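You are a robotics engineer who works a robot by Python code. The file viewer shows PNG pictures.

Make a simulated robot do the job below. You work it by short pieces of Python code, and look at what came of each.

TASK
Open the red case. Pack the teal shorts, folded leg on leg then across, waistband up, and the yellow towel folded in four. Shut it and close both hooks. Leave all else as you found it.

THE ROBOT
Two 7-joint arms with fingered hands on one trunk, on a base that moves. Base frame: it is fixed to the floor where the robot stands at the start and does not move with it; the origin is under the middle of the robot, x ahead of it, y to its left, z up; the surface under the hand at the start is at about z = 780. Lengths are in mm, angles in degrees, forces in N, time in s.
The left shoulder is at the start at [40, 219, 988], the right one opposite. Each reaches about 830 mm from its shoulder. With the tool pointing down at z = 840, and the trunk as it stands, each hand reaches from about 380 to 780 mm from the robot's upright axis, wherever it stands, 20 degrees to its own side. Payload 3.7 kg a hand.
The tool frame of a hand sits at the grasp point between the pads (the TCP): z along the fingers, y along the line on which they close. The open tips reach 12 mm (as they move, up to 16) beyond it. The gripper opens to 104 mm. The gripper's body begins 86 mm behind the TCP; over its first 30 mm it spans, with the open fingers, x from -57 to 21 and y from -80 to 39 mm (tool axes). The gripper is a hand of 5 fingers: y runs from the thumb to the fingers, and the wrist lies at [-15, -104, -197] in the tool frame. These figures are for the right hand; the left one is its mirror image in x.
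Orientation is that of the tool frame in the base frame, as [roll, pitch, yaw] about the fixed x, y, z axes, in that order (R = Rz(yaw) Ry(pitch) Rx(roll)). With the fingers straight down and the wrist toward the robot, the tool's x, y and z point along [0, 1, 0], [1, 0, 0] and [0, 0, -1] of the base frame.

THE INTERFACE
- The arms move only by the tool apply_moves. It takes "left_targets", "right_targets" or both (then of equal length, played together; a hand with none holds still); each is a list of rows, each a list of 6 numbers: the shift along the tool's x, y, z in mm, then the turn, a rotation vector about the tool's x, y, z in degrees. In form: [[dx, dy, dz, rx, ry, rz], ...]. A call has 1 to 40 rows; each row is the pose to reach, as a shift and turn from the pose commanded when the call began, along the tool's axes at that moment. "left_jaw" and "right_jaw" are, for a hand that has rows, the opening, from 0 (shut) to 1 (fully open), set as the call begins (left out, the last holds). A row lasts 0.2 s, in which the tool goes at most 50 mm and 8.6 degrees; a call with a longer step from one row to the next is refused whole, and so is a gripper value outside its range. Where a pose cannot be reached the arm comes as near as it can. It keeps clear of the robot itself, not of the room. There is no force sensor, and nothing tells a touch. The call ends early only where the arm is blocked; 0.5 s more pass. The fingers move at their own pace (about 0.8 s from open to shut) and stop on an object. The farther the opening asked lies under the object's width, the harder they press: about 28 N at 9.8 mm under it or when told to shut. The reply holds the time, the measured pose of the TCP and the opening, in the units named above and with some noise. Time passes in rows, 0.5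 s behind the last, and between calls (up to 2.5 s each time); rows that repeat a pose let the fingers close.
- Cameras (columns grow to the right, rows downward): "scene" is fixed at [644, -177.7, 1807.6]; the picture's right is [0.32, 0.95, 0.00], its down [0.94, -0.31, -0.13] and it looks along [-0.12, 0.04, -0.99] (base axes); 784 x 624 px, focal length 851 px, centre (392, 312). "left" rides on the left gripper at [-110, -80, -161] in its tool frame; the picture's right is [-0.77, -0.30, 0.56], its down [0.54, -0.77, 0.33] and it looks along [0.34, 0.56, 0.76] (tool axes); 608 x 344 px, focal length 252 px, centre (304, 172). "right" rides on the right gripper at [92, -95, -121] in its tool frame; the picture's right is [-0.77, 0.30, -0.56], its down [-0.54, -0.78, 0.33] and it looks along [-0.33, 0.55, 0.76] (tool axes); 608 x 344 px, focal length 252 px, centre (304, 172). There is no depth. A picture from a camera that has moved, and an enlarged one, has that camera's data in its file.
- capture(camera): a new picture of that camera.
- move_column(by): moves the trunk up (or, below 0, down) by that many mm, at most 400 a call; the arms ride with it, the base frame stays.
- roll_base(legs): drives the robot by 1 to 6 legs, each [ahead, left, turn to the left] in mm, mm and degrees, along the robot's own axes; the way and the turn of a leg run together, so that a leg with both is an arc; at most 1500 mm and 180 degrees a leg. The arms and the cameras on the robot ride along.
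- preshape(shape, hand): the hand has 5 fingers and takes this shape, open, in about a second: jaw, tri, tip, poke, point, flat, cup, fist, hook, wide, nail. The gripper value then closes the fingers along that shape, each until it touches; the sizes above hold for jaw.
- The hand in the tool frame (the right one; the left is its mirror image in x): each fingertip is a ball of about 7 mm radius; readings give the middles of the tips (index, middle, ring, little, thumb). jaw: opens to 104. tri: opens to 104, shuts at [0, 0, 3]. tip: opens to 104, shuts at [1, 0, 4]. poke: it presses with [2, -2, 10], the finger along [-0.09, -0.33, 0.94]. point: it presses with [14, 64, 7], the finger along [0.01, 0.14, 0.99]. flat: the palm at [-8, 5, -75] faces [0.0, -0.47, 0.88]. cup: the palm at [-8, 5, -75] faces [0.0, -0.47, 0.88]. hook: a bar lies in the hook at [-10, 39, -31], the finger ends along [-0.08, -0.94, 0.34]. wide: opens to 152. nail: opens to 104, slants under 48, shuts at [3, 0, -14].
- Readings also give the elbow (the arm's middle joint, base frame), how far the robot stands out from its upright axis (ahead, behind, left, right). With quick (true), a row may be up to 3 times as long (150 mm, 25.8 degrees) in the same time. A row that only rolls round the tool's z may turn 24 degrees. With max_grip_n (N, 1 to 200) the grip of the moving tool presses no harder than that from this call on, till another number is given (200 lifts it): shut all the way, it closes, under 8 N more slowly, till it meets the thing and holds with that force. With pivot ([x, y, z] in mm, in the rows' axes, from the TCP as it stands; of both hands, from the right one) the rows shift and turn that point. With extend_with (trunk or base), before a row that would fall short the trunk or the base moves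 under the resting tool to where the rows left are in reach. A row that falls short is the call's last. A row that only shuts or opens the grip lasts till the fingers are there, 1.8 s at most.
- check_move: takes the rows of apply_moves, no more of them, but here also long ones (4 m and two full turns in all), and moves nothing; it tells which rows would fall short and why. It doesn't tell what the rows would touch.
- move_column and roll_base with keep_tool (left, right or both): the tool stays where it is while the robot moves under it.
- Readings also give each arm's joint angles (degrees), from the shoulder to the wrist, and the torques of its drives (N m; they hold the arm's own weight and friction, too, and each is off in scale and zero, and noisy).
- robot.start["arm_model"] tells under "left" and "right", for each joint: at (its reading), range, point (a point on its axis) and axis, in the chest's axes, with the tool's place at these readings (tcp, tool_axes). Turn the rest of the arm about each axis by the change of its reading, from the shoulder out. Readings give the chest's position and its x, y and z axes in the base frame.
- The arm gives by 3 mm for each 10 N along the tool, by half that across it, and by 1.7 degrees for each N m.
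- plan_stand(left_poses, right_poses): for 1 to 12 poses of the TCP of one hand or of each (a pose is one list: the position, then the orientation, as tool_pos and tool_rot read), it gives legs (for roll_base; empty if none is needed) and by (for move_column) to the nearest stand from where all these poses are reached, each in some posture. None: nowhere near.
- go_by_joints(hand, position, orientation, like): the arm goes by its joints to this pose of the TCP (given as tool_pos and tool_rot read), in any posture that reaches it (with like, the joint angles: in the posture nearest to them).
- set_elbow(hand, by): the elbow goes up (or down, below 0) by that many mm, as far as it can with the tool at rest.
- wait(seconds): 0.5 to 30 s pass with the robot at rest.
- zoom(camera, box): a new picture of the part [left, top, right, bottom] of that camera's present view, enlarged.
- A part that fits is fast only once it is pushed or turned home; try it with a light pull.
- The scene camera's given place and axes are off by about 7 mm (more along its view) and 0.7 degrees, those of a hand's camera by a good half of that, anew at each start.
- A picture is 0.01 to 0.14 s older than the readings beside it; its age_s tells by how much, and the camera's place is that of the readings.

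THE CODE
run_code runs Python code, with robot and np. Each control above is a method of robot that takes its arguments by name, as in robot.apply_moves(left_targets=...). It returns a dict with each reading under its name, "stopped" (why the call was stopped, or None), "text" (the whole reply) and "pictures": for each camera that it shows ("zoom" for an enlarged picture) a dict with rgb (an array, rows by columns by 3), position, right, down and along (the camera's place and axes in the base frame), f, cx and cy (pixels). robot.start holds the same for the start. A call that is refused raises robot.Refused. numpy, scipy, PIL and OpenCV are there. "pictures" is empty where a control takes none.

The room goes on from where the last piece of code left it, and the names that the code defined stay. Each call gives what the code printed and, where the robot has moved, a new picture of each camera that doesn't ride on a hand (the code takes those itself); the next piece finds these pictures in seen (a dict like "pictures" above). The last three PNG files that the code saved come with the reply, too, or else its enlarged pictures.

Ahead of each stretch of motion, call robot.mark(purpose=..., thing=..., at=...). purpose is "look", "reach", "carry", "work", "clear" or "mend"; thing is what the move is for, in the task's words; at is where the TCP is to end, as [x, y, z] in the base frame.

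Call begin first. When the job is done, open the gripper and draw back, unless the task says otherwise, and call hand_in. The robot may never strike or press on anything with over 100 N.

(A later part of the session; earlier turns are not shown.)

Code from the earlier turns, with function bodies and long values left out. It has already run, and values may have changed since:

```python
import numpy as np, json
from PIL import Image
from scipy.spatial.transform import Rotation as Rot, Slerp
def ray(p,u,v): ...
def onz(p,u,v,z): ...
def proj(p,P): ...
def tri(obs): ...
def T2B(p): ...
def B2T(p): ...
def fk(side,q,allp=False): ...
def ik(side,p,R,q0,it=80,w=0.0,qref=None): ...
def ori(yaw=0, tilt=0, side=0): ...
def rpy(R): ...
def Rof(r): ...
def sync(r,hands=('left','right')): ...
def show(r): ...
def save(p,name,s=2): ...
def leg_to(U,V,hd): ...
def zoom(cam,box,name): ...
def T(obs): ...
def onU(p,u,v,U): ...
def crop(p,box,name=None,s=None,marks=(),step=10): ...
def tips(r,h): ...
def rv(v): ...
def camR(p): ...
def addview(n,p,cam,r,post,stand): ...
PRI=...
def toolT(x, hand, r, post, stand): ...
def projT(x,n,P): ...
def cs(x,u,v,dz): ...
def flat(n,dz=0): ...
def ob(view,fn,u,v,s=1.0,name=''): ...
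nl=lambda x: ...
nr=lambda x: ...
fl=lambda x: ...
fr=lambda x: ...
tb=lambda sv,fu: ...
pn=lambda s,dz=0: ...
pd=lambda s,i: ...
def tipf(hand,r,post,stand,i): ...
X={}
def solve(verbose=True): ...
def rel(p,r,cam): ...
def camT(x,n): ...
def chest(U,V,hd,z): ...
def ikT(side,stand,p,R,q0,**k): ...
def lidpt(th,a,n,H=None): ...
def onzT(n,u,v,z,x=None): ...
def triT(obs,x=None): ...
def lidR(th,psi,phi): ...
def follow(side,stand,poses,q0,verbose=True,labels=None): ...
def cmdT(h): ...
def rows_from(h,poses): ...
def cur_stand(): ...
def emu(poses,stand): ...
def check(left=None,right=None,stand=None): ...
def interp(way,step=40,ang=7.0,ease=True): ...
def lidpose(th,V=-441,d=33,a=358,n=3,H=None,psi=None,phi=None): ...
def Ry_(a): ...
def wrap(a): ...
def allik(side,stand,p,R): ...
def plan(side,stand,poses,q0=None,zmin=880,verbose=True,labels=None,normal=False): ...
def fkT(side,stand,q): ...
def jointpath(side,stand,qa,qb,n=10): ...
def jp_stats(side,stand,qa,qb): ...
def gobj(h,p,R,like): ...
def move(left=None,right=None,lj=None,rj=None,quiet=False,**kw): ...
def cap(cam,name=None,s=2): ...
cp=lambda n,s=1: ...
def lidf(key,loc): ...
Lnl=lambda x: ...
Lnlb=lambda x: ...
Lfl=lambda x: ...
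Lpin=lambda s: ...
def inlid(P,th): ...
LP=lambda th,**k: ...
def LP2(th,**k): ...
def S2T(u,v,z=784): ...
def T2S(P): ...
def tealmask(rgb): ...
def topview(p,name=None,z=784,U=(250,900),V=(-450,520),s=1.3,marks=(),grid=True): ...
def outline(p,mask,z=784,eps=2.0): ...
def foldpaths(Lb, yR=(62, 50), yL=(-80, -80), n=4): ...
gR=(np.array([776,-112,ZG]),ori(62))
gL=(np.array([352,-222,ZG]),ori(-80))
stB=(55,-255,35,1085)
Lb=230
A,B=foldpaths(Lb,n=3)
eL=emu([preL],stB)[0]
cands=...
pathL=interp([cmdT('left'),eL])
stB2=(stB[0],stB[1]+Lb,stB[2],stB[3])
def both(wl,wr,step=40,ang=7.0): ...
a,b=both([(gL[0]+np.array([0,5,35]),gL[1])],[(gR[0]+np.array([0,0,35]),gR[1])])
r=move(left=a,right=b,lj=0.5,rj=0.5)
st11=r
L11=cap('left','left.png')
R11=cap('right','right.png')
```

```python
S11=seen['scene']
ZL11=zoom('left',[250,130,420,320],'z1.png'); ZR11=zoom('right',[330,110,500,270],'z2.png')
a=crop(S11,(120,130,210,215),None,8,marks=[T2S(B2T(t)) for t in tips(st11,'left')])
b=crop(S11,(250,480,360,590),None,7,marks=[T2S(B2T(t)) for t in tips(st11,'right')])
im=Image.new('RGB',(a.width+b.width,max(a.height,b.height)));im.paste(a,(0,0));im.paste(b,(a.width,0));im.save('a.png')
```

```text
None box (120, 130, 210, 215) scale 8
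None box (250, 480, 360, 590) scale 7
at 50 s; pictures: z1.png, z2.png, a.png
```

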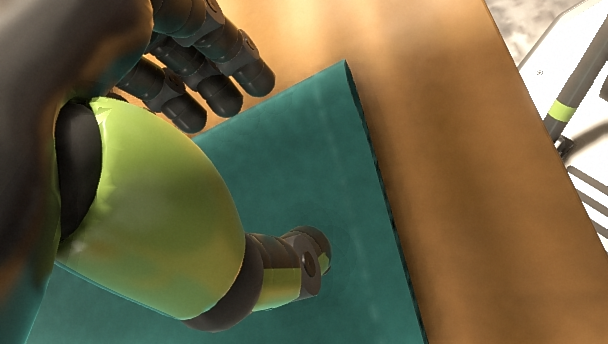

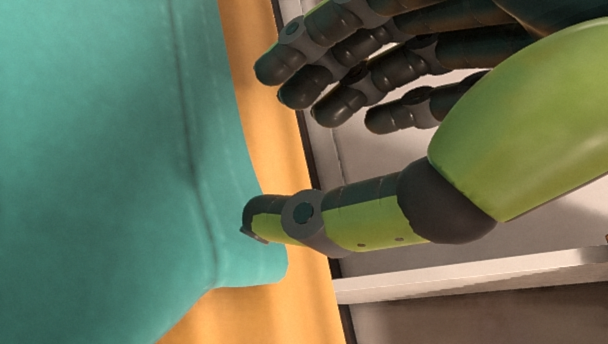

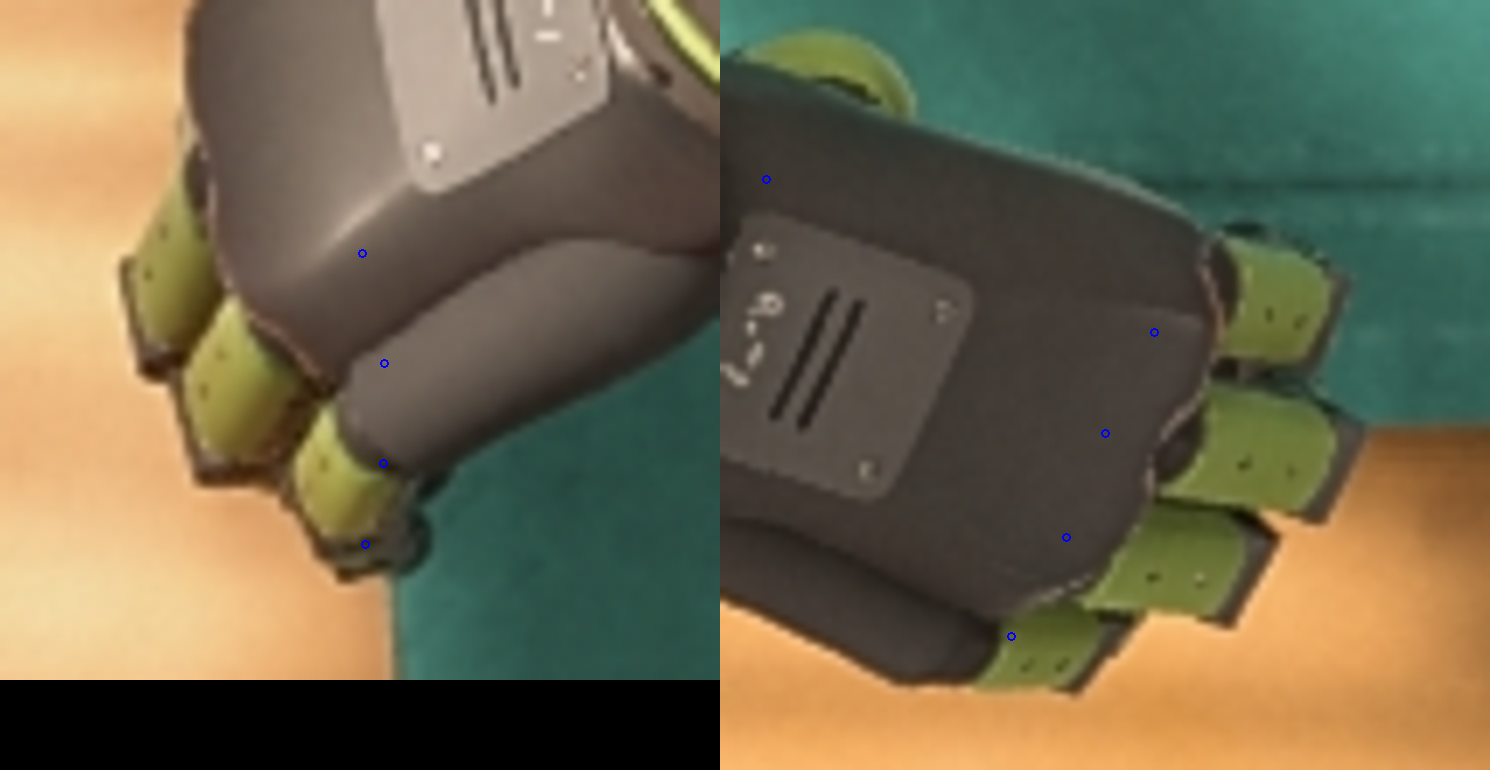

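```python
PRI['s3']=(np.zeros(3),[8,8,1.]); PRI['l11']=(np.zeros(6),[4]*3+[.4]*3); PRI['r11']=(np.zeros(6),[4]*3+[.4]*3)
for n,p in dict(L11=L11,ZL11=ZL11).items(): addview(n,p,'left',st11,'l11',3)
for n,p in dict(R11=R11,ZR11=ZR11).items(): addview(n,p,'right',st11,'r11',3)
PRI['hRo']=(np.array([326,-259.]),[50,50]); PRI['wR']=(np.array([805,-144.]),[50,50])
PRI['tnear']=(np.array([270,0.008]),[50,.05]); PRI['tfar']=(np.array([866,0.008]),[50,.05])
_k=[0]
def edge(key,view,u,v,s=1.0):
    _k[0]+=1; n='e%d'%_k[0]; PRI[n]=(np.array([onzT(view,u,v,781,{**X,**{k:PRI[k][0] for k in PRI if k not in X}})[1]]),[200])
    ob(view,lambda x:np.array([x[key][0]+x[key][1]*x[n][0],x[n][0],x['zt'][0]]),u,v,s,key)
edge('tnear','S',0,108);edge('tnear','S',691.5,95.5);edge('tfar','S',722.5,586.5);edge('tfar','S',140,595.3)
edge('tnear','L11',747/2,0);edge('tnear','L11',1080/2,344);edge('tfar','R11',752/2,0);edge('tfar','R11',900/2,344)
ob('S',flat('hRo',4),331/2,297/2,1,'hRo');ob('ZL11',flat('hRo',4),346,61,2,'hRo')
ob('S',flat('wR',5),523/2,1084/2,1,'wR');ob('R11',flat('wR',5),813/2,478/2,1.5,'wR');ob('R11',flat('wRb',4),748/2,487/2,1.5,'wRb');ob('R11',flat('seam',4),692/2,133/2,1.2,'seam')
ob('L11',lidf('th10',lambda x:(x['case'][4],-x['case'][3],x['lb'][2])),160/2,182/2,2,'hingeR')
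for i,(a,b) in {0:(256,77),1:(224,99),2:(189,115),4:(306,252)}.items(): ob('ZL11',tipf('left',st11,'l11',3,i),a,b,3,'tipL11')
for i,(a,b) in {0:(272,69),1:(296,93),2:(330,111),3:(381,120),4:(266,219)}.items(): ob('ZR11',tipf('right',st11,'r11',3,i),a,b,3,'tipR11')
solve(False)
for k in ('zt','s3','l11','r11','hRo','wR','wRb','seam','tnear','tfar'): print(k,np.round(X[k],2).tolist())
OFFS={}
for h,k in (('left','l11'),('right','r11')):
    tp,tR=toolT(X,h,st11,k,3); OFFS[h]=tp-B2T(st11[h+'_tool_pos']); print(h,'true-told',OFFS[h],[tipf(h,st11,k,3,i)(X).round() for i in (0,1,2,4)])
```

```text
cost 102.98626963543063 [('L1', 'tfl', [-0.3, -2.1]), ('R0', 'cr', [0.1, -2.2]), ('R0', 'wRb', [-0.1, 1.8]), ('R0', 'fr', [0.1, -2.4]), ('L2', 'tipL', [-2.0, -2.3]), ('R2', 'tipR', [-0.4, 1.7]), ('Z3', 'tipR3', [-0.3, -2.0]), ('Z3', 'tipR3', [-0.5, 2.5]), ('Z8', 'tab8', [-0.5, 2.7]), ('Z8', 'tipR8', [0.3, 2.1]), ('Z8', 'tipR8', [2.6, -2.1]), ('R10', 'l10', [-1.7, -0.4]), ('R11', 'tfar', [1.7, -0.3]), ('R11', 'wR', [-3.7, 1.1]), ('ZL11', 'tipL11', [1.4, 1.5]), ('ZL11', 'tipL11', [1.2, 1.8]), ('ZL11', 'tipL11', [1.9, 0.0])]
zt [779.12]
s3 [-5.36, -0.87, 1.12]
l11 [2.15, -4.72, -2.81, -0.08, -0.04, -0.12]
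r11 [-3.54, 5.67, 4.47, -0.16, -0.19, 0.04]
hRo [325.72, -261.25]
wR [807.64, -143.54]
wRb [768.15, -145.69]
seam [767.33, 51.91]
tnear [267.61, 0.01]
tfar [866.85, 0.01]
left true-told [-1.7  2.3 -2.8] [array([ 352., -248.,  820.]), array([ 369., -244.,  819.]), array([ 386., -243.,  824.]), array([ 344., -181.,  820.])]
right true-told [-14.5  15.7   4.5] [array([770., -64., 827.]), array([786., -72., 827.]), array([802., -78., 830.]), array([ 746., -127.,  828.])]
at 50 s; pictures: none, as the robot has not moved
```

```python
def told(h,p): return np.array(p,float)-OFFS[h]
gL=(told('left',[347,-221,793.5]),ori(-81)); gR=(told('right',[778,-110,793.5]),ori(61))
a,b=both([(gL[0]+[0,0,10],gL[1]),gL],[(gR[0]+[0,0,10],gR[1]),gR],step=12)
def tq(r):
    for h in ('left','right'): print(h,'tq',r[h+'_joint torques'],'tips',r[h+'_fingertips'])
tq(st11)
r=move(left=a,right=b); tq(r)
ZL12=zoom('left',[250,130,420,320],'z1.png'); ZR12=zoom('right',[330,110,500,270],'z2.png')
```

```text
left tq [18.5, -0.94, 4.95, 1.01, 0.36, 0.55, -0.04] tips [[-6.1, 32.9, 3.9], [11.2, 32.6, 4.0], [27.8, 34.2, -0.5], [43.1, 36.3, -12.2], [-0.9, -34.2, 3.4]]
right tq [17.63, 1.25, 6.33, 0.04, 0.18, 0.75, -0.1] tips [[6.7, 33.0, 3.9], [-11.1, 33.2, 3.9], [-27.8, 35.1, 0.6], [-42.9, 34.7, -12.1], [0.1, -34.5, 2.6]]
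t 51.1 stopped: None | base [-23.9, -262.5, 16.8] T [  56.1 -257.5] chest z 1084.2
  left T [ 350.4 -223.1  796.8] rpyT [179.9   0.    9.3] w 52.4 q [ 75.4   8.1 -93.2 107.2  86.1 -53.7 -19.4] elbowT [ 205.   140.1 1004.1]
  right T [ 793.3 -125.7  789.6] rpyT [179.9  -0.3 151. ] w 51.5 q [ 79.1  36.3 -87.   44.7 101.3 -46.5 -24.9] elbowT [ 528.1 -408.  1035. ]
   err left [1.7 0.2 0.5] w 52.4
   err right [0.8 0.  0.6] w 51.5
left tq [19.05, -1.44, 4.74, 1.5, 0.29, 0.52, 0.01] tips [[-6.1, 32.9, 3.9], [11.2, 32.6, 4.0], [27.8, 34.2, -0.5], [43.1, 36.3, -12.2], [-0.9, -34.2, 3.4]]
right tq [16.57, 1.46, 5.65, 0.25, 0.17, 0.73, -0.13] tips [[6.7, 33.0, 3.9], [-11.1, 33.2, 3.9], [-27.8, 35.1, 0.6], [-42.9, 34.7, -12.1], [0.1, -34.5, 2.6]]
at 51 s; pictures: scene, z1.png, z2.png
```

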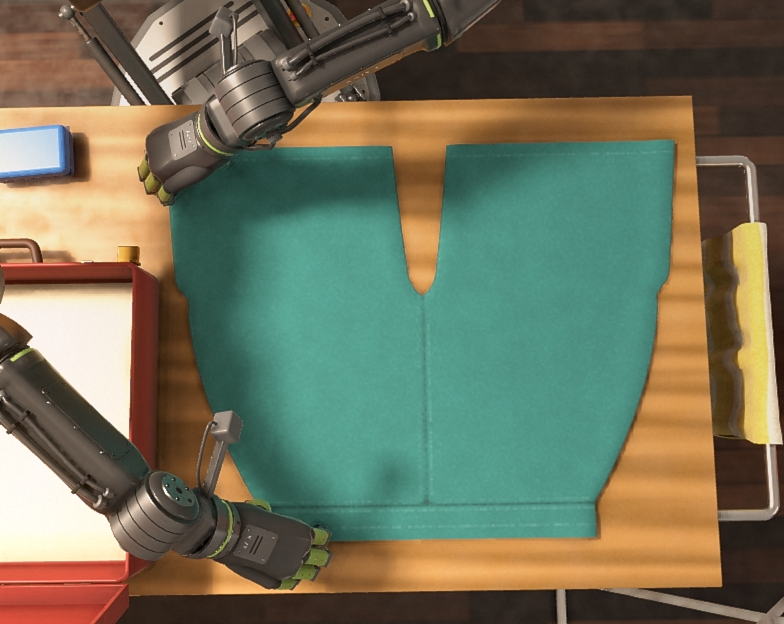

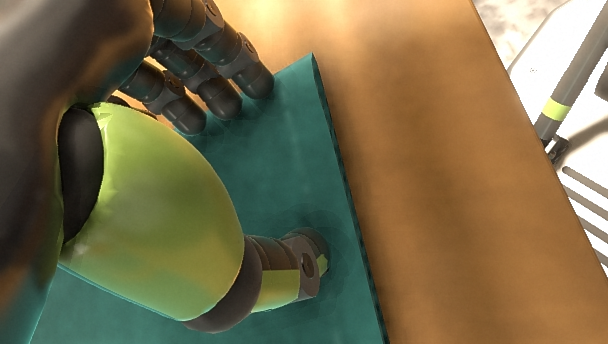

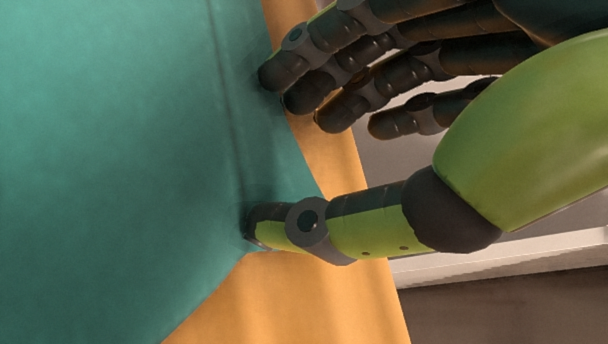

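```python
def nudge(dl=None,dr=None,n=1,**k):
    P={}
    for h,d in (('left',dl),('right',dr)):
        if d is not None:
            p,R=cmdT(h); P[h]=[(p+np.array(d,float)*(i+1)/n,R) for i in range(n)]
    return move(quiet=True,**P,**k)
r=nudge([0,0,-2.5],[0,0,-2.5]); tq(r)
ZL12=zoom('left',[250,130,420,320],'z1.png'); ZR12=zoom('right',[330,110,500,270],'z2.png')
```

```text
err left [ 1.4 -0.2  1.5] w 52.4
   err right [ 0.1 -0.1  2.1] w 51.5
left tq [17.31, -1.0, 4.01, 1.67, 0.27, 0.42, 0.02] tips [[-6.1, 32.9, 3.9], [11.2, 32.6, 4.0], [27.8, 34.2, -0.5], [43.1, 36.3, -12.2], [0.1, -35.1, 3.3]]
right tq [15.21, 1.07, 5.16, 0.2, 0.24, 0.42, -0.21] tips [[6.7, 33.0, 3.9], [-11.1, 33.2, 3.9], [-27.8, 35.1, 0.6], [-42.9, 34.7, -12.1], [0.1, -34.5, 2.6]]
at 52 s; pictures: scene, z1.png, z2.png
```

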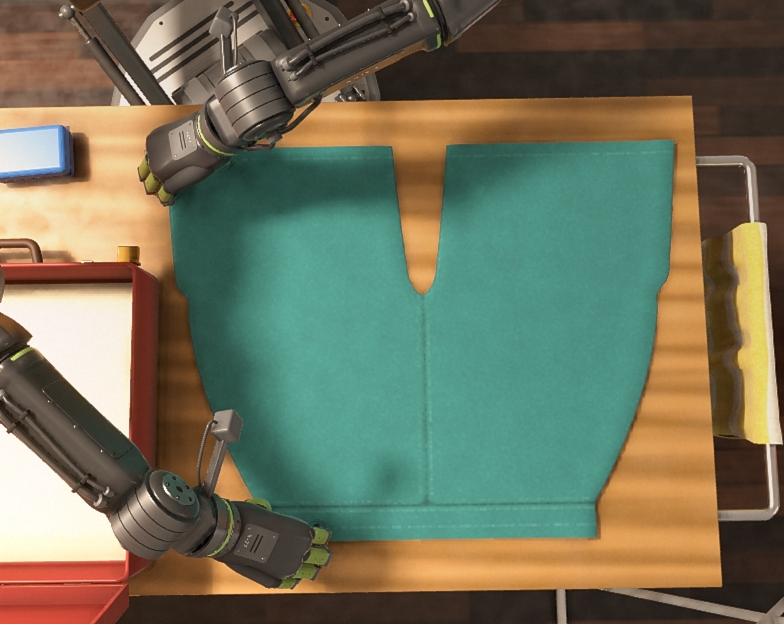

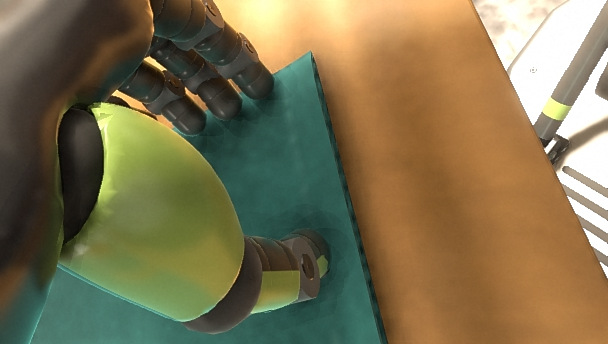

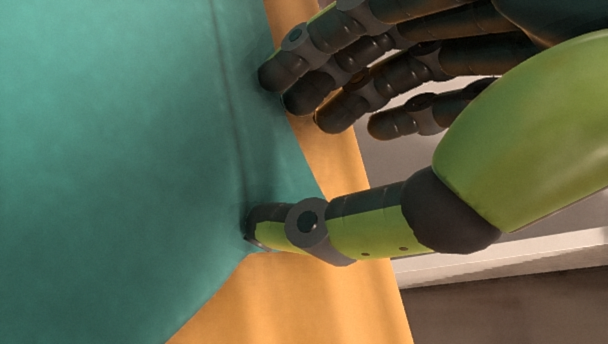

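```python
yL=cmdT('left')[1][:,1]; yR=cmdT('right')[1][:,1]
for j in (0.37,0.24):
    r=nudge(-yL*6.5,yR*6.5,lj=j,rj=j)
tq(r)
ZL12=zoom('left',[250,130,420,320],'z1.png'); ZR12=zoom('right',[330,110,500,270],'z2.png')
```

```text
err left [1.4 0.2 1.7] w 40.9
   err right [-0.9 -0.3  2. ] w 43.7
   err left [ 1.5 -0.4  1. ] w 20.4
   err right [-0.3  0.1  1.2] w 21.3
left tq [18.25, -1.24, 3.9, 1.06, 0.22, 0.11, -0.02] tips [[-6.4, 13.7, 3.6], [11.4, 17.5, 2.8], [26.4, 13.5, 1.3], [42.7, 14.7, -12.3], [0.4, -13.9, 1.3]]
right tq [16.52, 1.64, 4.63, 0.38, 0.13, 0.55, -0.18] tips [[5.6, 12.6, 1.6], [-11.3, 15.7, 3.0], [-27.7, 13.0, 0.1], [-43.4, 14.3, -12.4], [0.5, -11.7, 0.5]]
at 54 s; pictures: scene, z1.png, z2.png
```

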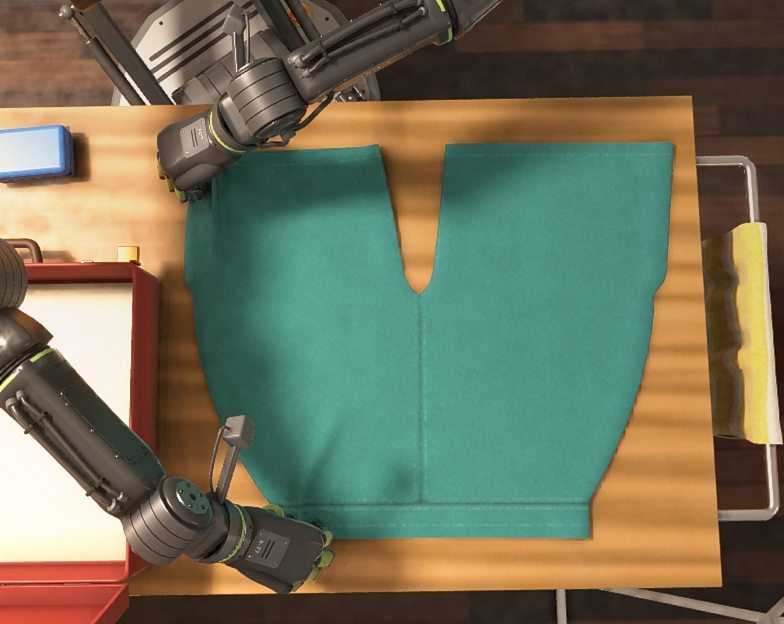

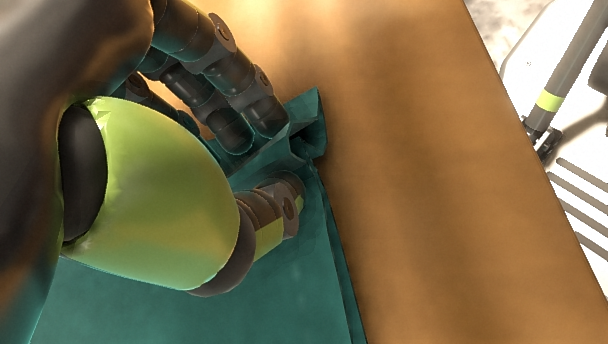

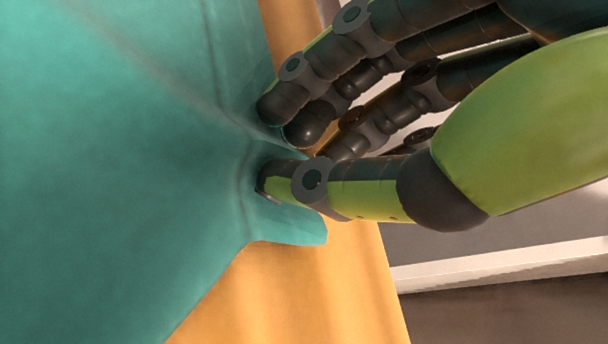

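```python
r=nudge(-yL*6+[0,0,-0.5],yR*6+[0,0,-0.5],n=2,lj=0,rj=0); tq(r)
robot.mark(purpose='work',thing='teal shorts (fold leg on leg)',at=list(T2B([350,300,800])))
r=nudge([0,18,40],[0,10,30],n=3); tq(r); st13=r
L13=cap('left','left.png');R13=cap('right','right.png')
```

```text
err left [ 1.  -0.2  2.3] w 9.0
   err right [-0.7 -0.3  1.8] w 9.8
left tq [17.36, -1.13, 3.24, 1.14, 0.29, 0.01, -0.02] tips [[-8.3, 10.6, 2.6], [11.4, 11.2, 2.5], [27.9, 8.0, 1.5], [42.4, 10.6, -12.3], [-0.4, -4.6, 0.4]]
right tq [16.02, 1.45, 4.01, -0.65, -0.08, 0.84, -0.25] tips [[4.7, 10.6, 2.7], [-10.8, 9.7, 2.1], [-28.2, 7.9, -0.5], [-43.6, 9.2, -12.4], [1.3, -4.0, -0.9]]
   err left [ 1.8 -0.2 -0.3] w 3.6
   err right [-0.1  1.2  0.1] w 1.1
left tq [18.6, -1.0, 4.53, 1.45, 0.51, 0.48, 0.0] tips [[-6.6, 10.2, 3.3], [10.1, 9.6, 4.5], [27.4, 3.8, 0.5], [43.1, 5.1, -12.2], [-0.4, -4.6, 0.4]]
right tq [18.94, 0.95, 5.05, -0.16, 0.13, 0.8, -0.05] tips [[6.0, 10.1, 3.9], [-9.8, 6.1, 2.7], [-27.7, 0.7, 0.3], [-42.7, 3.9, -13.0], [0.2, -2.6, -0.4]]
at 57 s; pictures: scene, left.png, right.png
```

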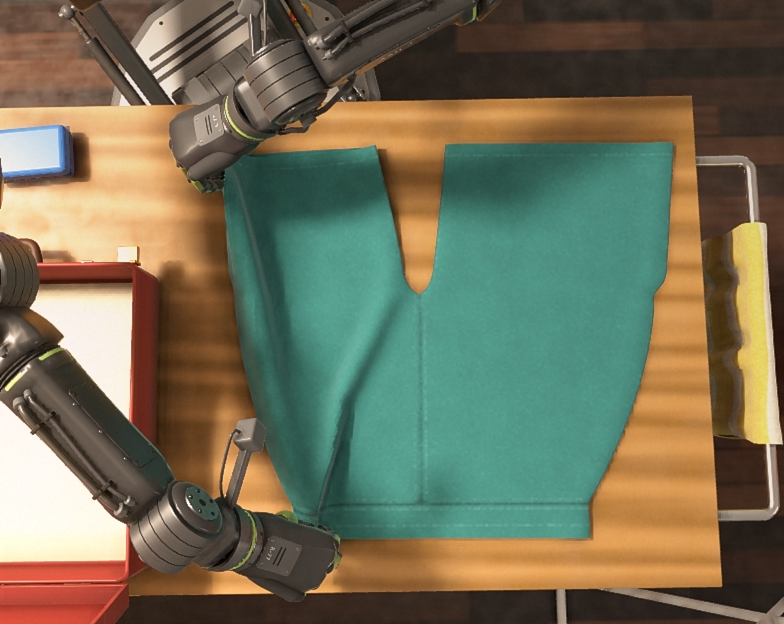

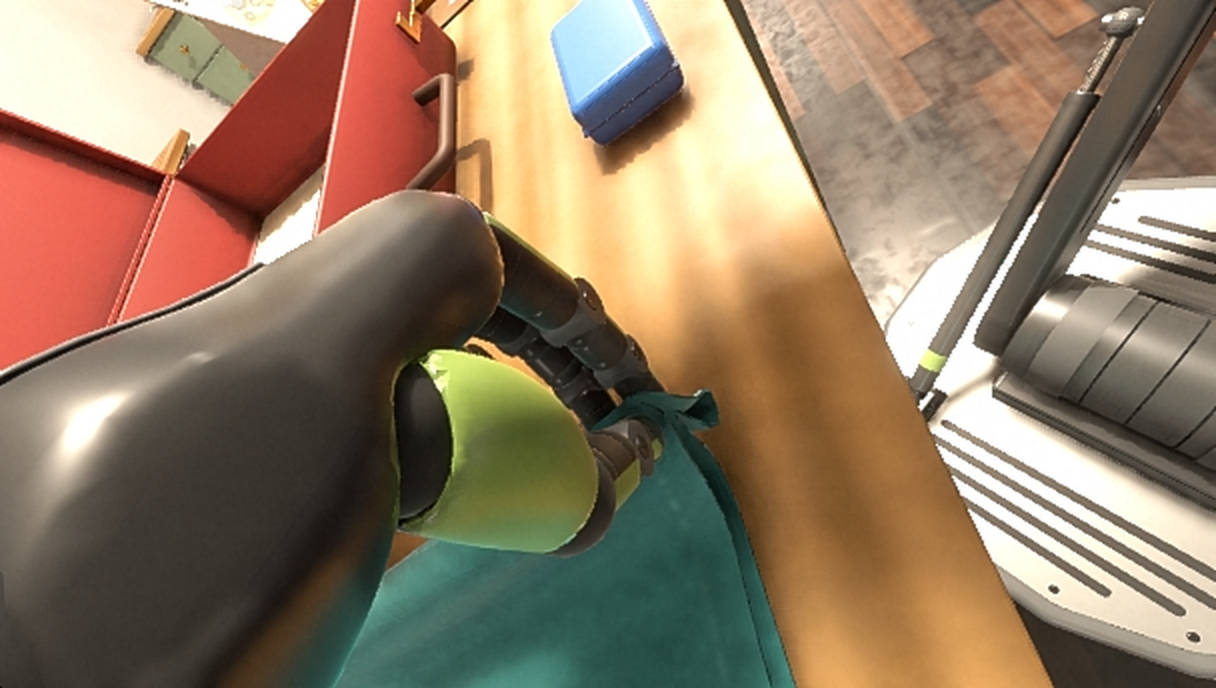

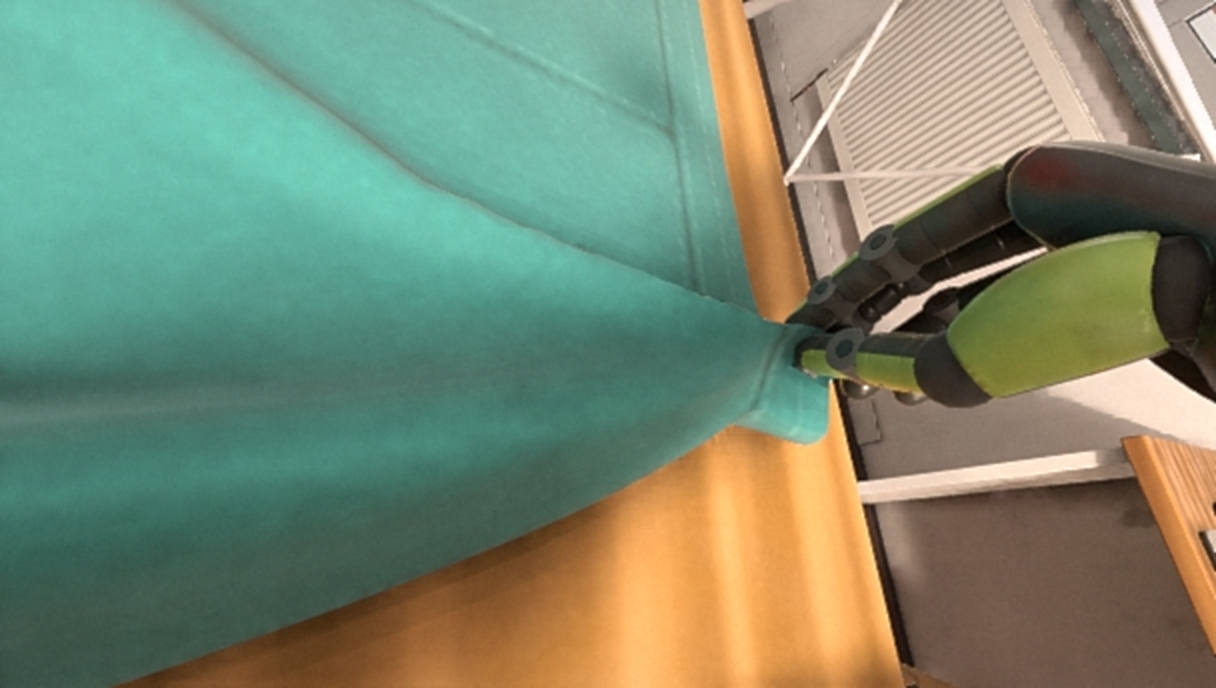

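```python
Lb=220
RL=cmdT('left')[1]; RR=cmdT('right')[1]
print(cmdT('left')[0]+OFFS['left'],cmdT('right')[0]+OFFS['right'])
a,b=both([(told('left',[352,-135,792+125]),RL),(told('left',[356,52-Lb/2,792+186]),RL)],[(told('right',[782,-73,792+52]),RR),(told('right',[779,46-Lb/2,792+70]),RR)],step=28)
c=check(left=a,right=b)
r=move(left=a,right=b)
S14=cap('scene','a.png',1)
b0=B2T([*r['robot x, y, heading'][:2],0]); hd=cur_stand()[2]
r=robot.roll_base(legs=[leg_to(b0[0]+Lb*np.sin(np.radians(1.1)),b0[1]+Lb,hd)]); show(r); sync(r); st15=r
L15=cap('left','left.png');R15=cap('right','right.png')
```

```text
[ 344.  -184.2  830.5] [787.2 -83.4 820.5]
every row is in reach
left fingertips at the last pose, as now bent (base frame): [[316.0, -174.0, 977.0], [332.0, -175.0, 977.0], [351.0, -173.0, 980.0], [366.0, -176.0, 993.0], [323.0, -161.0, 981.0]]
right fingertips at the last pose, as now bent (base frame): [[736.0, -303.0, 854.0], [744.0, -317.0, 855.0], [753.0, -333.0, 858.0], [766.0, -342.0, 870.0], [730.0, -315.0, 858.0]]
t 59.3 stopped: None | base [-23.9, -262.5, 16.8] T [  56.1 -257.5] chest z 1085.4
  left T [358.9 -59.8 980.9] rpyT [180.    0.    9.2] w 3.6 q [ 90.4  27.5 -72.9 103.4 117.  -77.2 -37.9] elbowT [ 132.4  218.1 1094.1]
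  right T [794.2 -78.6 858.5] rpyT [179.9  -0.3 151. ] w 1.1 q [ 86.6  29.2 -87.9  38.3 101.1 -52.8 -22.1] elbowT [ 528.6 -365.9 1070.1]
   err left [1.2 0.5 0.1] w 3.6
   err right [0.7 1.1 1. ] w 1.1
t 61.8 stopped: None | base [44.0, -51.8, 17.0] T [ 57.5 -36.2] chest z 1085.5
  left T [358.5 163.3 980.6] rpyT [180.    0.1   9.3] w 3.6 q [ 90.4  27.5 -72.9 103.3 117.1 -77.3 -37.9] elbowT [ 132.  439. 1094.]
  right T [793.5 144.7 857.9] rpyT [-180.     0.1  151.1] w 1.1 q [ 86.6  29.3 -88.2  38.8 100.6 -52.5 -21.6] elbowT [ 529.1 -144.6 1070. ]
at 63 s; pictures: scene, a.png, left.png, right.png
```

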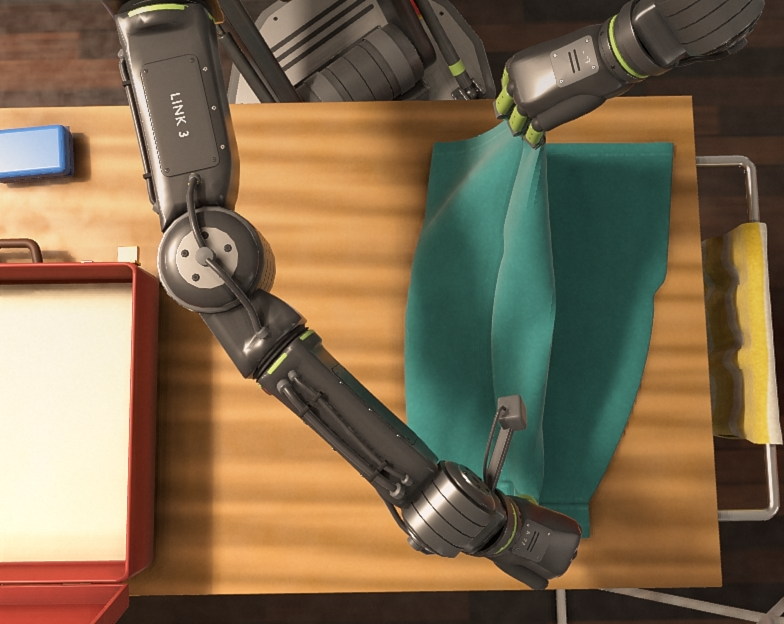

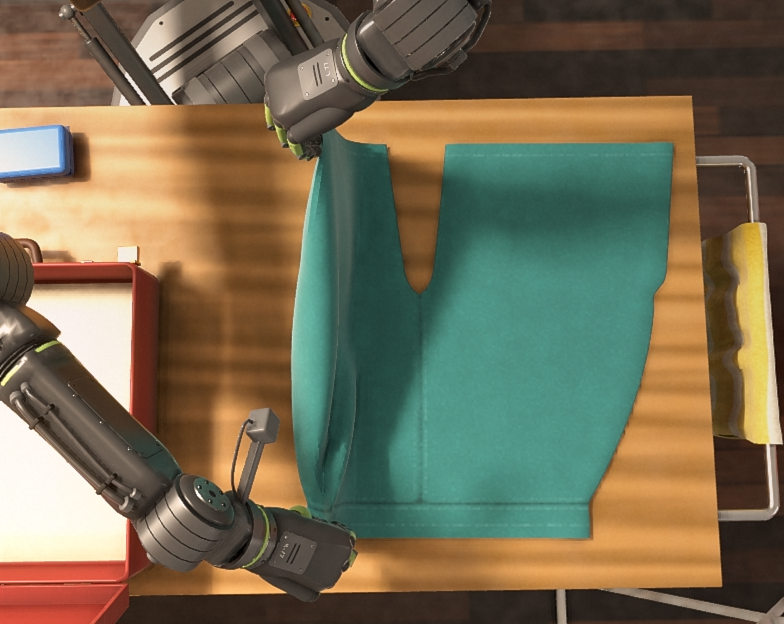

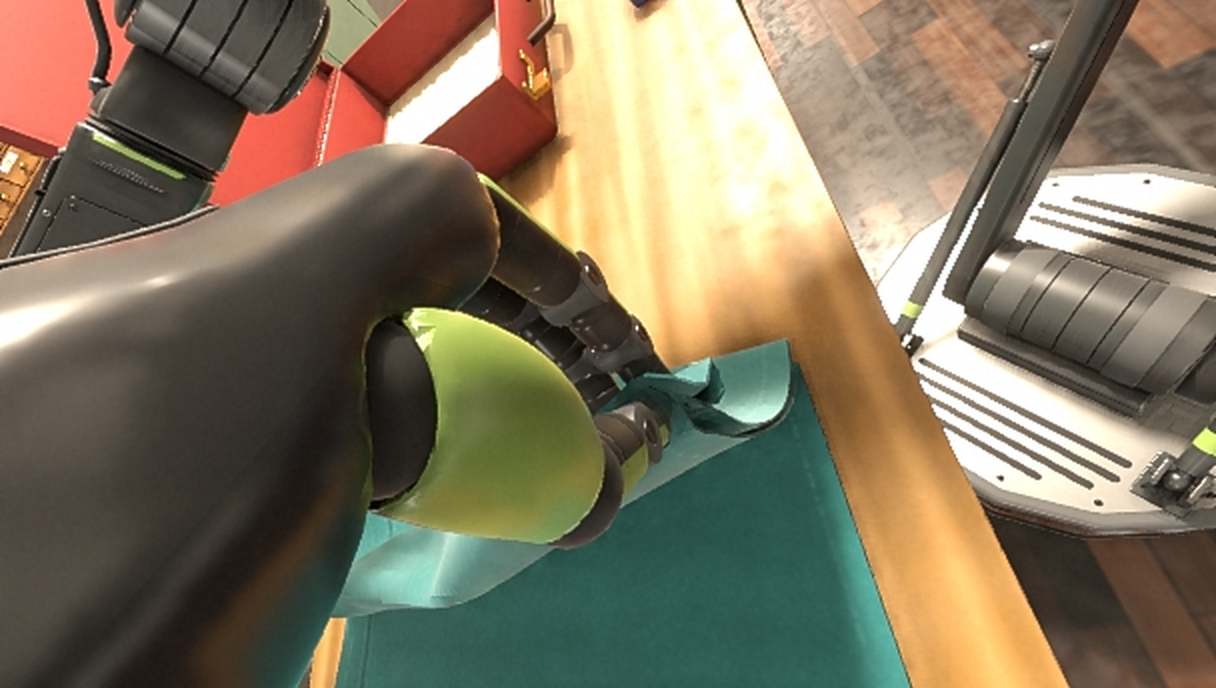

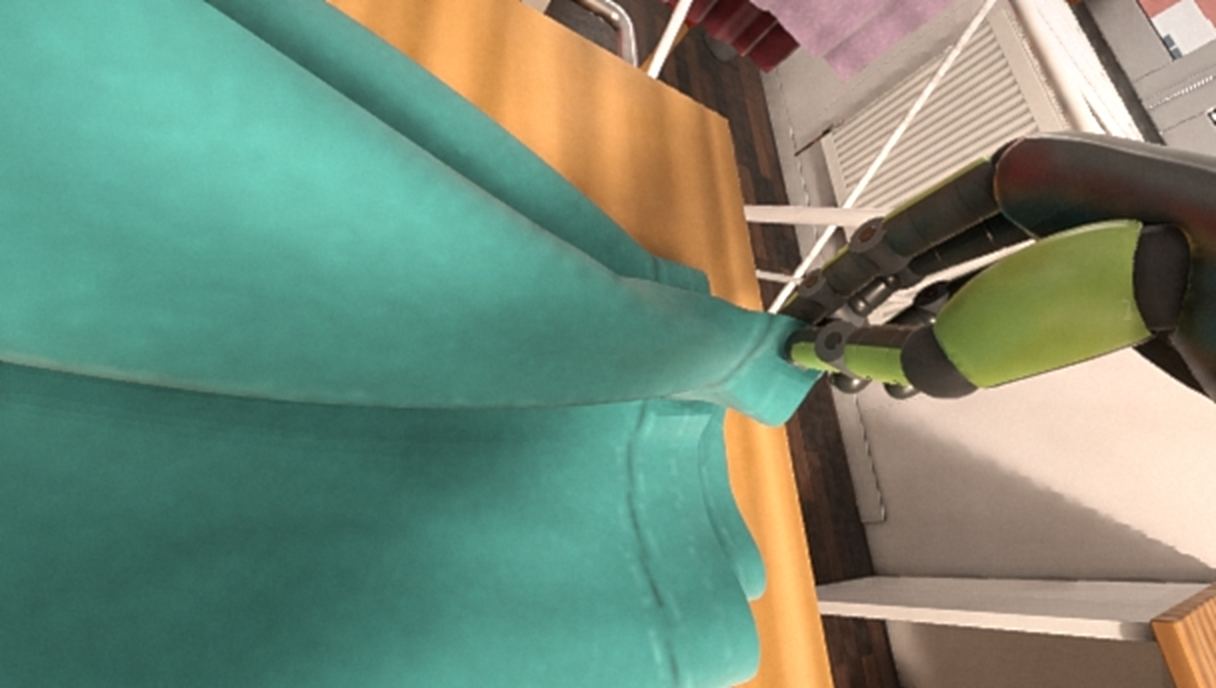

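```python
S15=seen['scene']
b0=B2T([*r['robot x, y, heading'][:2],0]); hd=cur_stand()[2]
st_=(b0[0],b0[1]+125,hd,1085)
plan('right',st_,[cmdT('right'),(told('right',[779,172,800]),RR),(told('right',[779,290,810]),ori(61))],normal=True)
plan('left',st_,[cmdT('left'),(told('left',[347,287,800]),RL),(told('left',[347,400,810]),RL)],normal=True)
print(S2T(405,340,795),S2T(433,143,788),S2T(672,142),S2T(590,538),S2T(412,440,795))
```

```text
0 [794. 145. 858.] [ 83.  50. -83.  57. 100. -55. -24.] mg 40 el [ 524. -133. 1062.] wr [ 756.   46. 1055.]
   1 [793. 156. 796.] [ 77.  46. -85.  52. 102. -48. -28.] mg 40 el [ 524. -116. 1037.] wr [756.  58. 993.]
   2 [793. 274. 806.] [ 81.  24. -85.  28. 102. -49. -29.] mg 40 el [ 518.    8. 1040.] wr [ 756.  176. 1003.]
   0 [358. 163. 981.] [ 120.   12. -103.  105.  140.  -46.  -40.] mg 24 el [ 167.  485. 1236.] wr [ 357.  269. 1178.]
   1 [349. 285. 803.] [ 101.   24. -120.  105.  130.  -39.  -63.] mg 27 el [ 141.  553. 1131.] wr [ 347.  390. 1000.]
   2 [349. 398. 813.] [  99.   36. -117.   95.  135.  -55.  -79.] mg 29 el [  86.  584. 1117.] wr [ 347.  503. 1010.]
[573.   31.2 795. ] [327.9  72.5 788. ] [333.5 369.8 784. ] [811.1 242.5 784. ] [691.7  36.3 795. ]
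at 63 s; pictures: none, as the robot has not moved
```

```python
before={h:B2T(r[h+'_tool_pos']) for h in ('left','right')}
r=robot.roll_base(legs=[leg_to(b0[0]+2,b0[1]+125,hd)],keep_tool='both'); show(r); sync(r)
print({h:B2T(r[h+'_tool_pos'])-before[h] for h in before})
a,b=both([(told('left',[352,235,792+125]),RL),(told('left',[347,275,792+55]),RL),(told('left',[346,288,792+14]),RL)],[(told('right',[780,170,792+45]),RR),(told('right',[781,180,792+14]),RR)],step=25)
c=check(left=a,right=b)
r=move(left=a,right=b); st16=r
L16=cap('left','left.png');R16=cap('right','right.png')
```

```text
t 66.0 stopped: None | base [83.0, 62.2, 16.7] T [60.5 84.3] chest z 1085.6
  left T [358.9 160.6 980.5] rpyT [-179.9   -0.1    9.2] w 3.6 q [ 94.1  11.9 -76.5 106.8 110.2 -67.5 -20.2] elbowT [ 200.7  507.8 1112.9]
  right T [793.6 141.6 857.4] rpyT [180.   0. 151.] w 1.1 q [ 84.5  51.2 -85.7  60.  100.2 -53.3 -22.5] elbowT [ 525.8 -141.6 1067. ]
{'left': array([ 0.4, -2.7, -0.1]), 'right': array([ 0. , -3.1, -0.5])}
every row is in reach
left fingertips at the last pose, as now bent (base frame): [[409.0, 159.0, 805.0], [426.0, 158.0, 805.0], [444.0, 160.0, 808.0], [459.0, 157.0, 821.0], [417.0, 172.0, 809.0]]
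right fingertips at the last pose, as now bent (base frame): [[811.0, -71.0, 797.0], [819.0, -86.0, 798.0], [828.0, -102.0, 801.0], [840.0, -111.0, 813.0], [805.0, -84.0, 801.0]]
t 68.6 stopped: None | base [82.9, 62.1, 16.7] T [60.4 84.2] chest z 1085.5
  left T [347.3 286.  809. ] rpyT [179.8   0.    9.1] w 3.6 q [ 73.3  31.4 -84.5 107.2 101.3 -63.4 -46.4] elbowT [ 107.5  567.4 1006.9]
  right T [795.2 165.  801.6] rpyT [-179.9    0.1  151. ] w 1.1 q [ 78.4  46.  -84.9  54.2 100.  -48.  -24.9] elbowT [ 528.2 -115.4 1041.1]
   err left [-0.4  0.3  0.2] w 3.6
   err right [-0.3  0.6  0.1] w 1.1
at 69 s; pictures: scene, left.png, right.png
```

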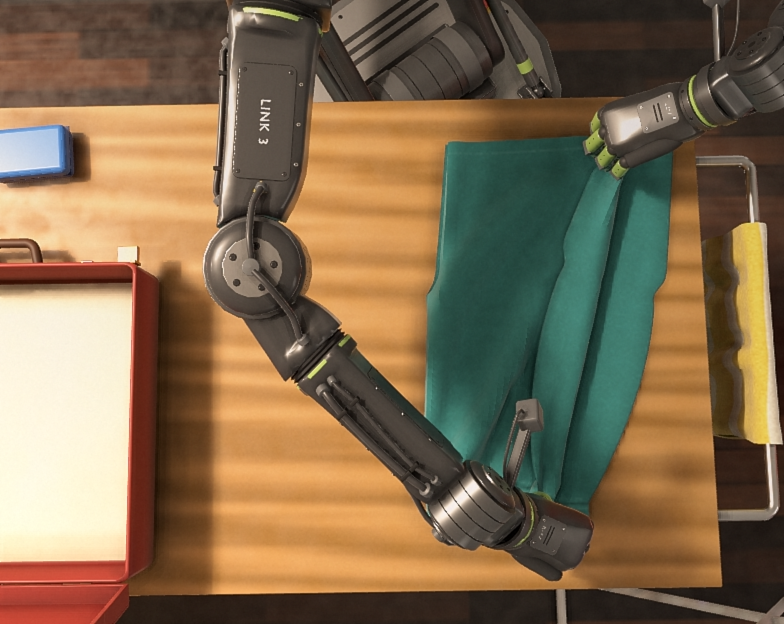

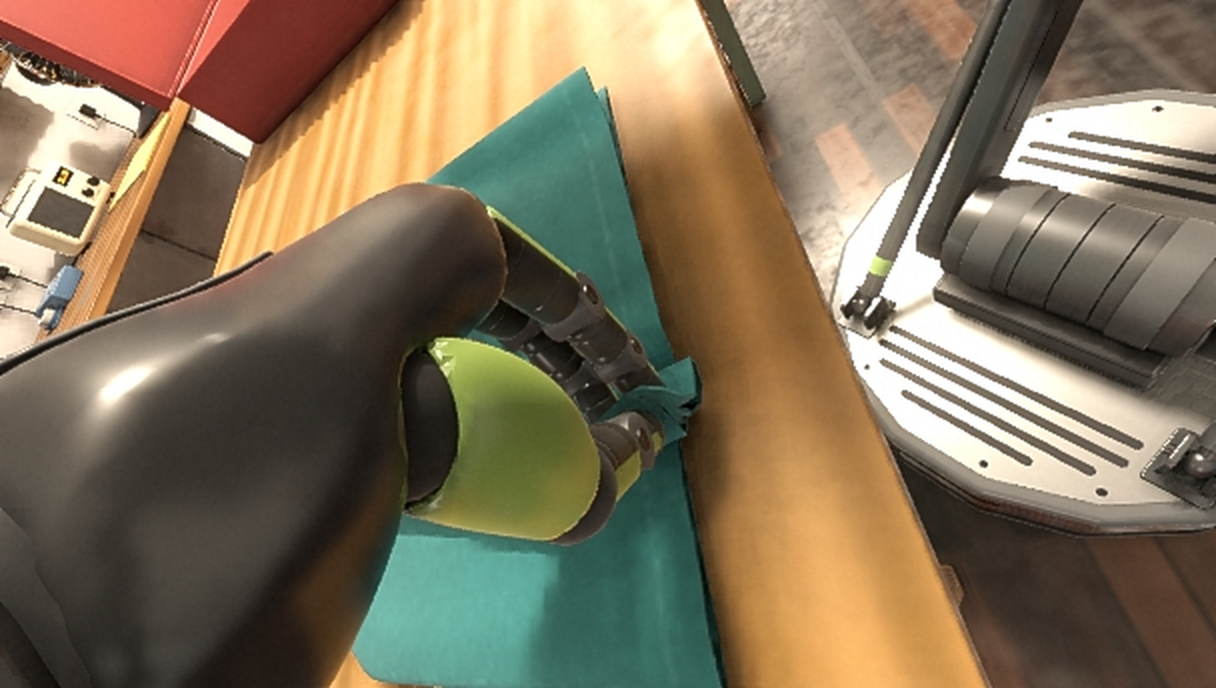

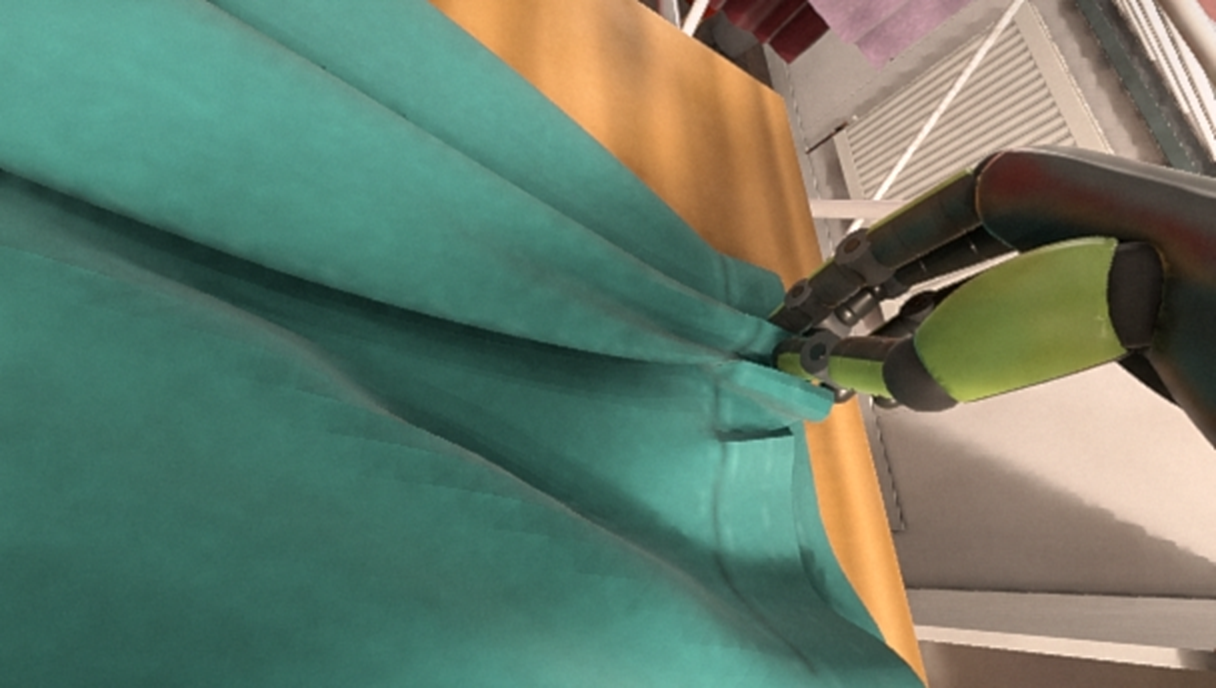

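```python
pl,_=cmdT('left'); pr,_=cmdT('right')
dv=[(25,0),(50,-1),(75,-2),(97,-2),(112,4),(118,20),(118,45)]
a=[(pl+np.array([0,v,z]),RL) for v,z in dv]; b=[(pr+np.array([-0.1*v,v,z]),RR) for v,z in dv]
c=check(left=a,right=b)
r=move(left=a,right=b,lj=1,rj=1); st17=r
L17=cap('left','left.png');R17=cap('right','right.png')
```

```text
every row is in reach
left fingertips at the last pose, as now bent (base frame): [[444.0, 272.0, 850.0], [461.0, 270.0, 850.0], [480.0, 272.0, 853.0], [494.0, 269.0, 866.0], [452.0, 285.0, 854.0]]
right fingertips at the last pose, as now bent (base frame): [[835.0, 45.0, 842.0], [844.0, 30.0, 843.0], [852.0, 14.0, 846.0], [865.0, 5.0, 858.0], [829.0, 32.0, 846.0]]
t 71.0 stopped: None | base [82.9, 62.1, 16.8] T [60.4 84.2] chest z 1085.2
  left T [347.2 403.  853.5] rpyT [179.9   0.1   9.1] w 101.4 q [ 78.1  41.2 -79.7  97.3 114.1 -75.5 -63.5] elbowT [  62.9  592.3 1037. ]
  right T [783.9 282.7 846.8] rpyT [180.    0.2 151. ] w 101.6 q [ 85.3  28.7 -87.7  41.3  97.8 -51.  -17.9] elbowT [ 529.9  -17.7 1062.9]
   err left [-0.5 -0.6 -0.3] w 101.4
   err right [0.2 0.4 0.3] w 101.6
at 71 s; pictures: scene, left.png, right.png
```

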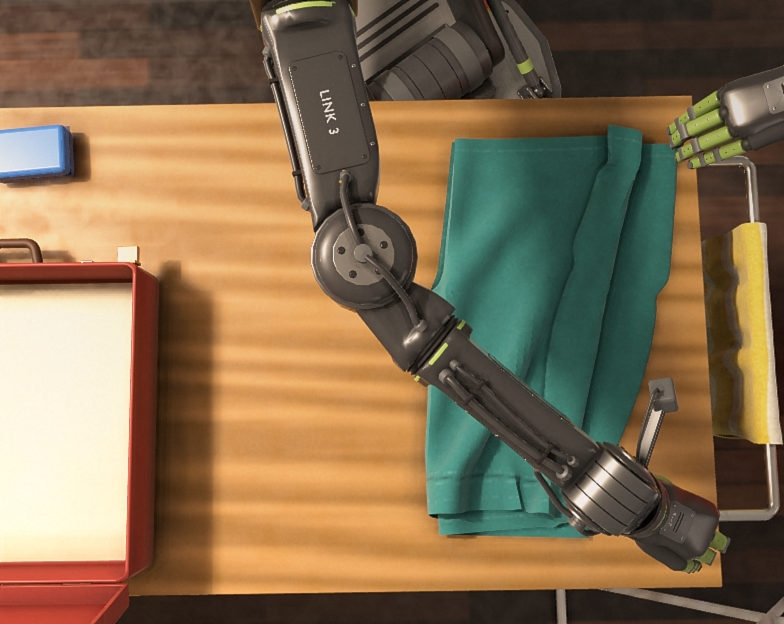

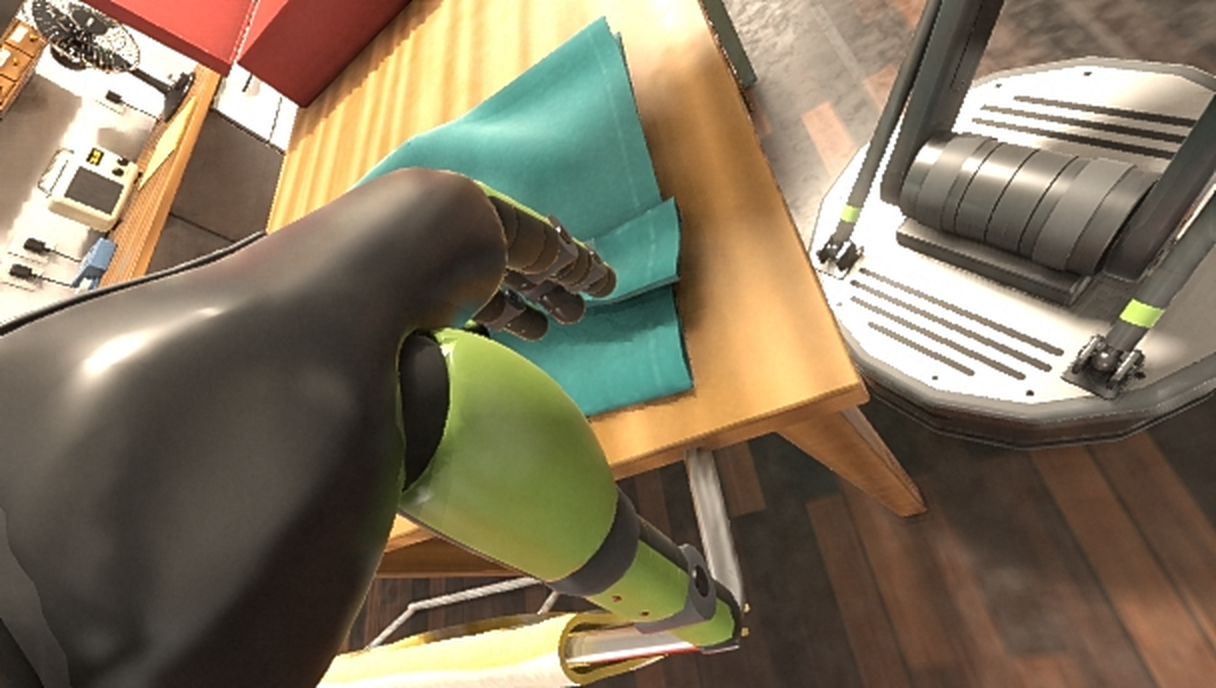

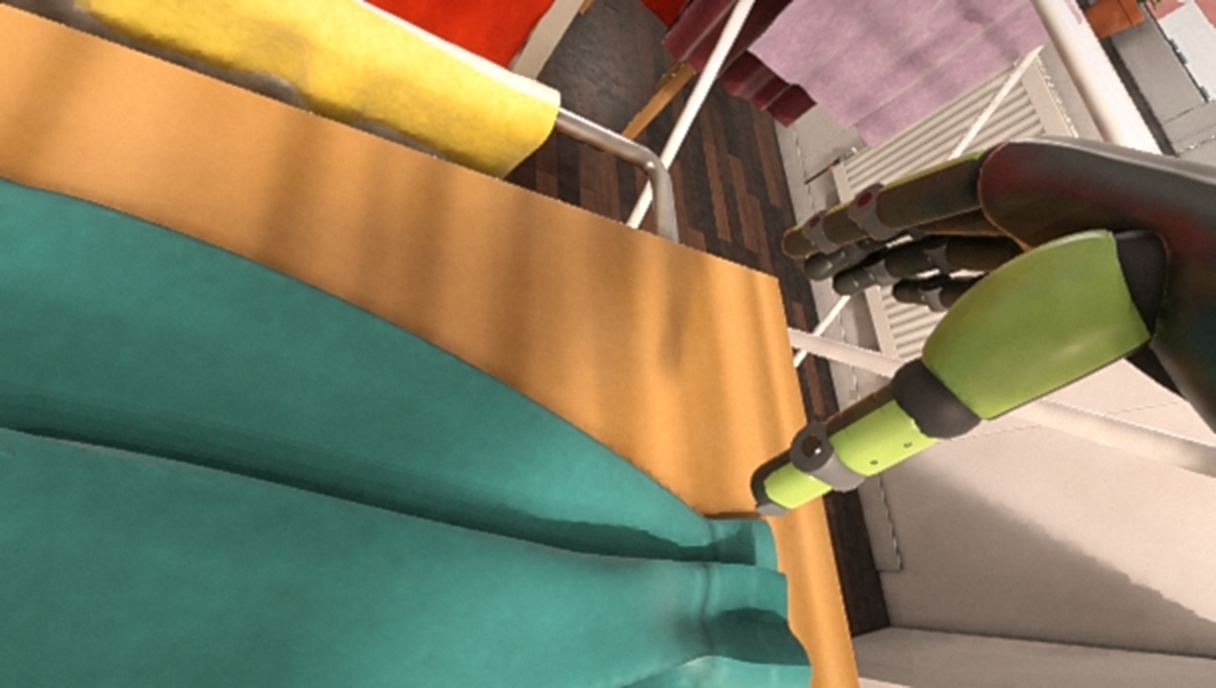

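```python
S17=seen['scene']
ZS17=zoom('scene',[400,110,720,560],'z1.png')
ZS17b=zoom('scene',[410,420,620,560],'z2.png')
topview(S17,'top.png',z=790,U=(280,860),V=(0,420),s=2)
```

```text
at 71 s; pictures: z1.png, z2.png, top.png
```

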